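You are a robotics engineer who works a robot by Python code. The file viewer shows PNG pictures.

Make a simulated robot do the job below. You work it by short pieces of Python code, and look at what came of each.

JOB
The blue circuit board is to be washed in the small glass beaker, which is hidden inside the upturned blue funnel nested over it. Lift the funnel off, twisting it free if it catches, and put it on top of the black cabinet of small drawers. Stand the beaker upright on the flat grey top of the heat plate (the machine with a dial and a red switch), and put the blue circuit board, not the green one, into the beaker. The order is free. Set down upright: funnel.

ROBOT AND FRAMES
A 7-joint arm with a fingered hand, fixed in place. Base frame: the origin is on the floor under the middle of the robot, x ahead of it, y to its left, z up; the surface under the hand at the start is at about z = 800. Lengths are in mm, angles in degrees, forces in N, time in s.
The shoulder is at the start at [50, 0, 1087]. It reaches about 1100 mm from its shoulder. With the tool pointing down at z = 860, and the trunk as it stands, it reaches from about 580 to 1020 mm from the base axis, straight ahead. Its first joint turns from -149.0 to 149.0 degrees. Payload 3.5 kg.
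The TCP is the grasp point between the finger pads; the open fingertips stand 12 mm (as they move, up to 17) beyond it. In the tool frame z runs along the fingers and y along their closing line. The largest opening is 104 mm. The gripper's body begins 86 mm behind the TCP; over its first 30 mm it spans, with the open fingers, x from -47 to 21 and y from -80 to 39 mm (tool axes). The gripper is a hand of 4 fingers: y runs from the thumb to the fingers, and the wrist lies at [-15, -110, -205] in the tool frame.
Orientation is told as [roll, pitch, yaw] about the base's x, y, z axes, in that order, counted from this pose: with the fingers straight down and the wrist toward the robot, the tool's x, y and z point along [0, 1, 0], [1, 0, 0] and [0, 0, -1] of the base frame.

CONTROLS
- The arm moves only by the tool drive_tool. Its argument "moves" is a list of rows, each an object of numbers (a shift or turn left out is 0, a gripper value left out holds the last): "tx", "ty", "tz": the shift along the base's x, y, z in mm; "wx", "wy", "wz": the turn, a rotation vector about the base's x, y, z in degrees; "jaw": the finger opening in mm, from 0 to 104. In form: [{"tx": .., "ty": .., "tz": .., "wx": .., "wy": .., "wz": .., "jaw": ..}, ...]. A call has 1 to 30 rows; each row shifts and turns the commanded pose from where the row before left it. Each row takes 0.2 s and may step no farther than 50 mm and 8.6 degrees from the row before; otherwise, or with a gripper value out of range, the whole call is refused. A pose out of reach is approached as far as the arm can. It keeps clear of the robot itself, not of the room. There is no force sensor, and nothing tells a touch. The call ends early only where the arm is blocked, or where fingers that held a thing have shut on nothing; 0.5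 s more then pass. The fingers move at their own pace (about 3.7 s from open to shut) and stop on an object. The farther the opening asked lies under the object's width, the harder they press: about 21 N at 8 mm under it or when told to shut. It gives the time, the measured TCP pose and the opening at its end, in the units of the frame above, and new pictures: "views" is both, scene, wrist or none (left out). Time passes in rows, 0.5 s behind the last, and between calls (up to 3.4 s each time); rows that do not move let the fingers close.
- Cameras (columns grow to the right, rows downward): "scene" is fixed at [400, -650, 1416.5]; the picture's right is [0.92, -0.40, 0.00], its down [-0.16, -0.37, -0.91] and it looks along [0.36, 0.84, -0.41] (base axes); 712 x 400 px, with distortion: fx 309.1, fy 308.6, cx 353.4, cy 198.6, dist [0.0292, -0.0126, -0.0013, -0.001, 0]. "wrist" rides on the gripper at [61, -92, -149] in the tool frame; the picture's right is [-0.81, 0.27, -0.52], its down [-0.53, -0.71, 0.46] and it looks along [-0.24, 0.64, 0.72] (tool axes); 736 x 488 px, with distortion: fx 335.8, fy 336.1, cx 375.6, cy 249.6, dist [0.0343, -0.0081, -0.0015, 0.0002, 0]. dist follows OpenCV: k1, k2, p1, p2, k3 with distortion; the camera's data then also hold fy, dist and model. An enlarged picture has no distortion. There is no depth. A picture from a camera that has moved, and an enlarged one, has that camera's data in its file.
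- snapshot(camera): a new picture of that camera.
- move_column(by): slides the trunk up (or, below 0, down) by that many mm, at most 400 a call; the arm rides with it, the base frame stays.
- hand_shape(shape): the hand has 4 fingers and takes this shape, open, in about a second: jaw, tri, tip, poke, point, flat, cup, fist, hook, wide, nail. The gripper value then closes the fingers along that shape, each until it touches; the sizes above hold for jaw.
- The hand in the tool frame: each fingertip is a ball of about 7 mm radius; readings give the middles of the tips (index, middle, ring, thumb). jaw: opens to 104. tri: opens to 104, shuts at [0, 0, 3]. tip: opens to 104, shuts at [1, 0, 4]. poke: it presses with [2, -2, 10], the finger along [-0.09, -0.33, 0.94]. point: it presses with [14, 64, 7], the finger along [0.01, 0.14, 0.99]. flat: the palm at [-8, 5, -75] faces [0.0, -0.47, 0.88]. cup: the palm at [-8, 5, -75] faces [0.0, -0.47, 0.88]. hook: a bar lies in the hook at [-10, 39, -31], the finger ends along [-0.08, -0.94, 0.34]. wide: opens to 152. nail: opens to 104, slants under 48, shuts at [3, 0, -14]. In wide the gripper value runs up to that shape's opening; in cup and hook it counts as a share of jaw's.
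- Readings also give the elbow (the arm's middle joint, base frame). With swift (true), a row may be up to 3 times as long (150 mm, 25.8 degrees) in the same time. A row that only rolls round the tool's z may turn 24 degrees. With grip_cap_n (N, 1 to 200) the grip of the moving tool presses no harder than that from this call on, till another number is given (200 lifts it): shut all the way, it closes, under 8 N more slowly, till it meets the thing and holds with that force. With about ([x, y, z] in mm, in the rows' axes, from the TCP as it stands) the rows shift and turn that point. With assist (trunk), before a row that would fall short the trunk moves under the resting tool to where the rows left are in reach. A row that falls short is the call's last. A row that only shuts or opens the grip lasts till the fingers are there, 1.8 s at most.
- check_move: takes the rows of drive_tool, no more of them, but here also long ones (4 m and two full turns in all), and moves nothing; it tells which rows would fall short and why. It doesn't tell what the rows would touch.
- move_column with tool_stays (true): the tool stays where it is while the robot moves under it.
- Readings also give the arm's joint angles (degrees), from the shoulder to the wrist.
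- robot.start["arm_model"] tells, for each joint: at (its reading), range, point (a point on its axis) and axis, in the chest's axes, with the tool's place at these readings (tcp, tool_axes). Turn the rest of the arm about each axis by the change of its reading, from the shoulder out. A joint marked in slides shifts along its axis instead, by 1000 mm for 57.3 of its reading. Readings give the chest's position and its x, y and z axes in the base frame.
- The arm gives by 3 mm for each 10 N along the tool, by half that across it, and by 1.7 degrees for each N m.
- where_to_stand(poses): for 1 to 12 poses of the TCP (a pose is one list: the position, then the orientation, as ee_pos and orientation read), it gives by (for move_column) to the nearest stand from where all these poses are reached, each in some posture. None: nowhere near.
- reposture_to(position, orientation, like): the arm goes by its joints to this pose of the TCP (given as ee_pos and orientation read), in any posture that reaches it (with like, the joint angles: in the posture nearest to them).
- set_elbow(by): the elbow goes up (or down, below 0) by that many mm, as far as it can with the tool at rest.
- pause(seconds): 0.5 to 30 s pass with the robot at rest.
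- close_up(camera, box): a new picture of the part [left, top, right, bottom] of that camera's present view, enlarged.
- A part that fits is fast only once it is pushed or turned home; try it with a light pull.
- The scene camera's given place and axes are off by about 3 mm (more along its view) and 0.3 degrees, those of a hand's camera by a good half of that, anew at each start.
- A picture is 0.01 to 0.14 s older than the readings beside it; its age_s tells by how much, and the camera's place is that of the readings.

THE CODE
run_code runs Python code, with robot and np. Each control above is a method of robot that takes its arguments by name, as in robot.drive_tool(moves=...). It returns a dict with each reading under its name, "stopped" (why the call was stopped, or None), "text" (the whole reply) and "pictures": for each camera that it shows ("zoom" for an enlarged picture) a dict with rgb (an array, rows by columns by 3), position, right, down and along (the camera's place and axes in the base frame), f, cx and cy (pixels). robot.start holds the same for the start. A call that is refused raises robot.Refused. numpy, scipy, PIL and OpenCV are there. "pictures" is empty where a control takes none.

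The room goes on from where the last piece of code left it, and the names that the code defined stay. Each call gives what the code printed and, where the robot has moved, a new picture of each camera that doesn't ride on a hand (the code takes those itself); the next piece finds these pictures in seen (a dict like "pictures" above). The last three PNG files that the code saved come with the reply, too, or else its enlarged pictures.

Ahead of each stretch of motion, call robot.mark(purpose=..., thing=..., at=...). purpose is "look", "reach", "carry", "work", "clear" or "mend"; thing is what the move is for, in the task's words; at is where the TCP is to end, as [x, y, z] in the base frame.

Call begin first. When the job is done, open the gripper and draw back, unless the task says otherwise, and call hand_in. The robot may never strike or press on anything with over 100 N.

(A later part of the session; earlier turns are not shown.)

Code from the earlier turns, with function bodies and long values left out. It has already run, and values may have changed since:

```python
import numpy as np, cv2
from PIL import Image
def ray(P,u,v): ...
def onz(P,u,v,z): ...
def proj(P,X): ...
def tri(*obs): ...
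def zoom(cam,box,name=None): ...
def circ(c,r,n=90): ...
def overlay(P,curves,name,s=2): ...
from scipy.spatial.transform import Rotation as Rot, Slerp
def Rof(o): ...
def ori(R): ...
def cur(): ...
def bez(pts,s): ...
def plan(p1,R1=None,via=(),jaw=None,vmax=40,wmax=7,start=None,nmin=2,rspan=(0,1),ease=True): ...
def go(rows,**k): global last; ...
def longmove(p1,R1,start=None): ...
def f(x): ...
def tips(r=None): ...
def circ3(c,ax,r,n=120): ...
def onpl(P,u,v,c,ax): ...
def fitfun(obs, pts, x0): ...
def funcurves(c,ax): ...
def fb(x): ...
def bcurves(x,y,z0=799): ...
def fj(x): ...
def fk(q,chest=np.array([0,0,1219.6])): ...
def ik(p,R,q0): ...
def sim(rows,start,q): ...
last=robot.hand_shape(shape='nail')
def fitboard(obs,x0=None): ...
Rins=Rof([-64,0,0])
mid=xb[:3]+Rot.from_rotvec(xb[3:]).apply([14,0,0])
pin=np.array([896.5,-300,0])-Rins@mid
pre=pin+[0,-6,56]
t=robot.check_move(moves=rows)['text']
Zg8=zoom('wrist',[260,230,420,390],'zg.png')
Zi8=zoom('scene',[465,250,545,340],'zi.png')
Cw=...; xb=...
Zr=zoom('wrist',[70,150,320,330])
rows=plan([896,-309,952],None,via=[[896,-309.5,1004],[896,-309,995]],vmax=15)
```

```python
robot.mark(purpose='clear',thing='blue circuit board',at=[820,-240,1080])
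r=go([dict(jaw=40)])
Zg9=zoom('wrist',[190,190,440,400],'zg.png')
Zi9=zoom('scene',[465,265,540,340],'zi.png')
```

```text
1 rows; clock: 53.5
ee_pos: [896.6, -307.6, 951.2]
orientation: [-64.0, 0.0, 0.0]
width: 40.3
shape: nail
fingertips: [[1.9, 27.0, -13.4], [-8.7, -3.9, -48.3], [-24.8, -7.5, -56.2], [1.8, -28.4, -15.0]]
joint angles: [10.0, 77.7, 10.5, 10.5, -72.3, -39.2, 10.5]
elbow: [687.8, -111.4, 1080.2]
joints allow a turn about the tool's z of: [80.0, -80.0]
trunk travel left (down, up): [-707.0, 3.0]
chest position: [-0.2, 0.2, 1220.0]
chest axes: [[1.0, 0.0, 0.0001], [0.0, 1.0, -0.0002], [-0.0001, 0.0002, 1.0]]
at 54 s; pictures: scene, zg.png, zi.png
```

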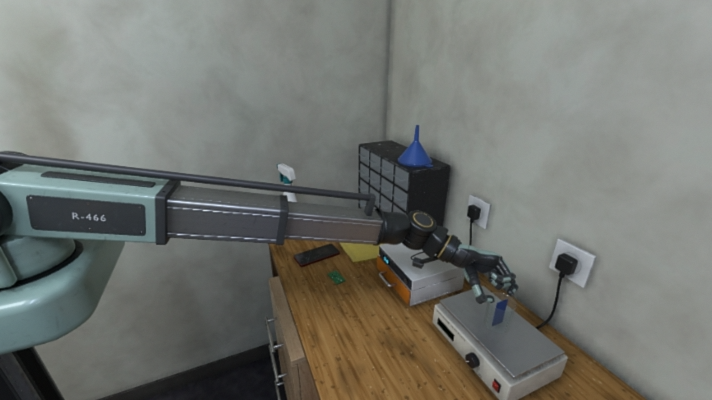

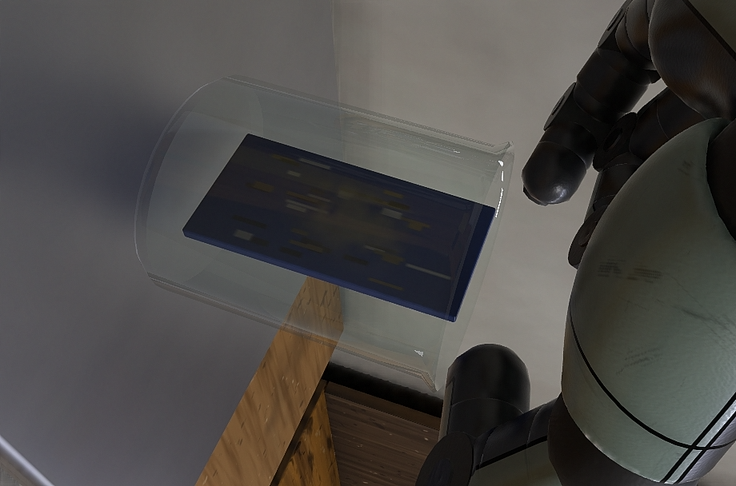

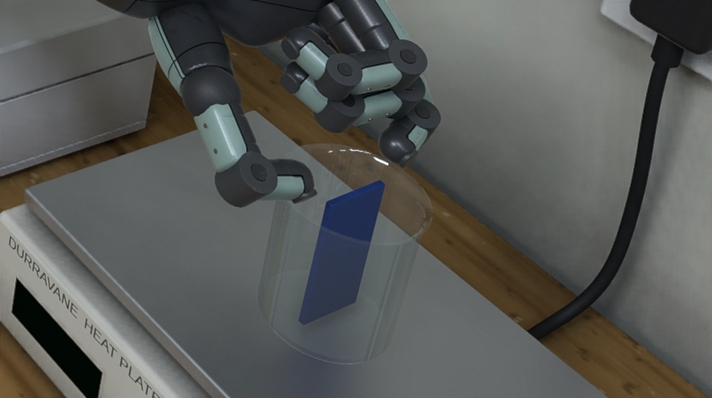

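```python
robot.mark(purpose='clear',thing='blue circuit board',at=[820,-260,1090])
rows=plan([820,-260,1090],Rof([-45,0,0]),via=[[896,-305,1040]],vmax=36,rspan=(0.2,1))
for q in rows[2:]: q['jaw']=104
t=robot.check_move(moves=rows)['text'];print(t)
if t.startswith('every'): r=go(rows)
Ze1=zoom('scene',[465,270,535,340],'zi.png')
Ze2=zoom('scene',[240,110,600,400],'z1.png')
Ze3=zoom('scene',[370,100,460,180],'za.png')
```

```text
every row is in reach
fingertips at the last pose, as now bent (base frame): [[846.0, -249.0, 1099.0], [815.0, -233.0, 1131.0], [812.0, -238.0, 1148.0], [791.0, -249.0, 1101.0]]
8 rows; clock: 55.5
ee_pos: [820.4, -262.0, 1091.4]
orientation: [-45.2, 0.4, 0.4]
width: 100.2
shape: nail
fingertips: [[-0.4, 54.0, 3.0], [-8.8, -3.2, -47.3], [-24.8, -7.5, -56.2], [-0.7, -58.3, 1.7]]
joint angles: [10.8, 92.4, 7.8, 7.8, -36.6, -47.7, -13.1]
elbow: [613.4, -106.3, 1245.8]
joints allow a turn about the tool's z of: [140.0, -130.0]
trunk travel left (down, up): [-707.0, 3.0]
chest position: [-0.3, 0.2, 1219.9]
chest axes: [[1.0, 0.0, 0.0002], [0.0, 1.0, -0.0002], [-0.0002, 0.0002, 1.0]]
at 56 s; pictures: scene, zi.png, z1.png, za.png
```

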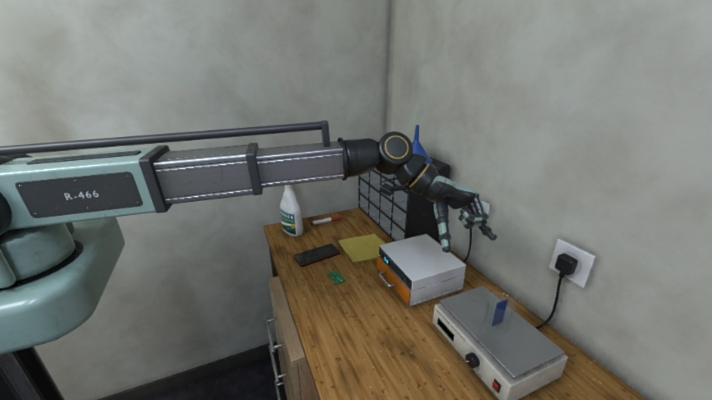

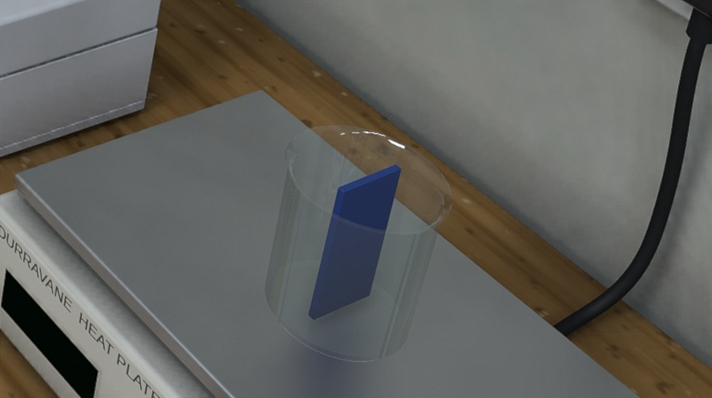

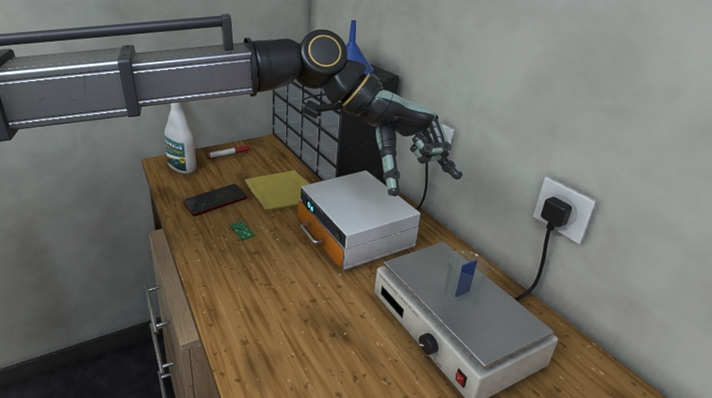

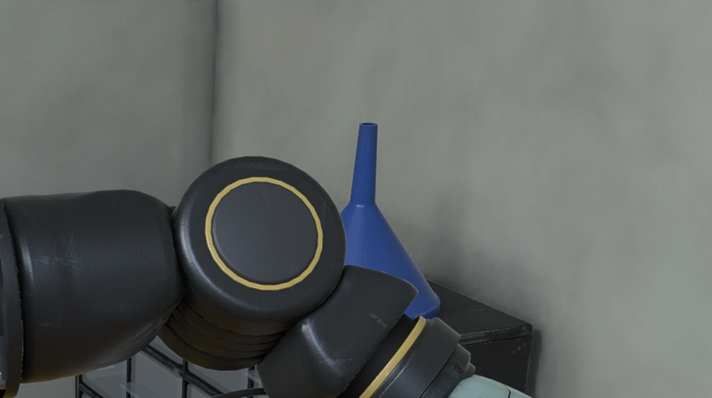

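Request:
hand_in()

```text
Handed in.
```

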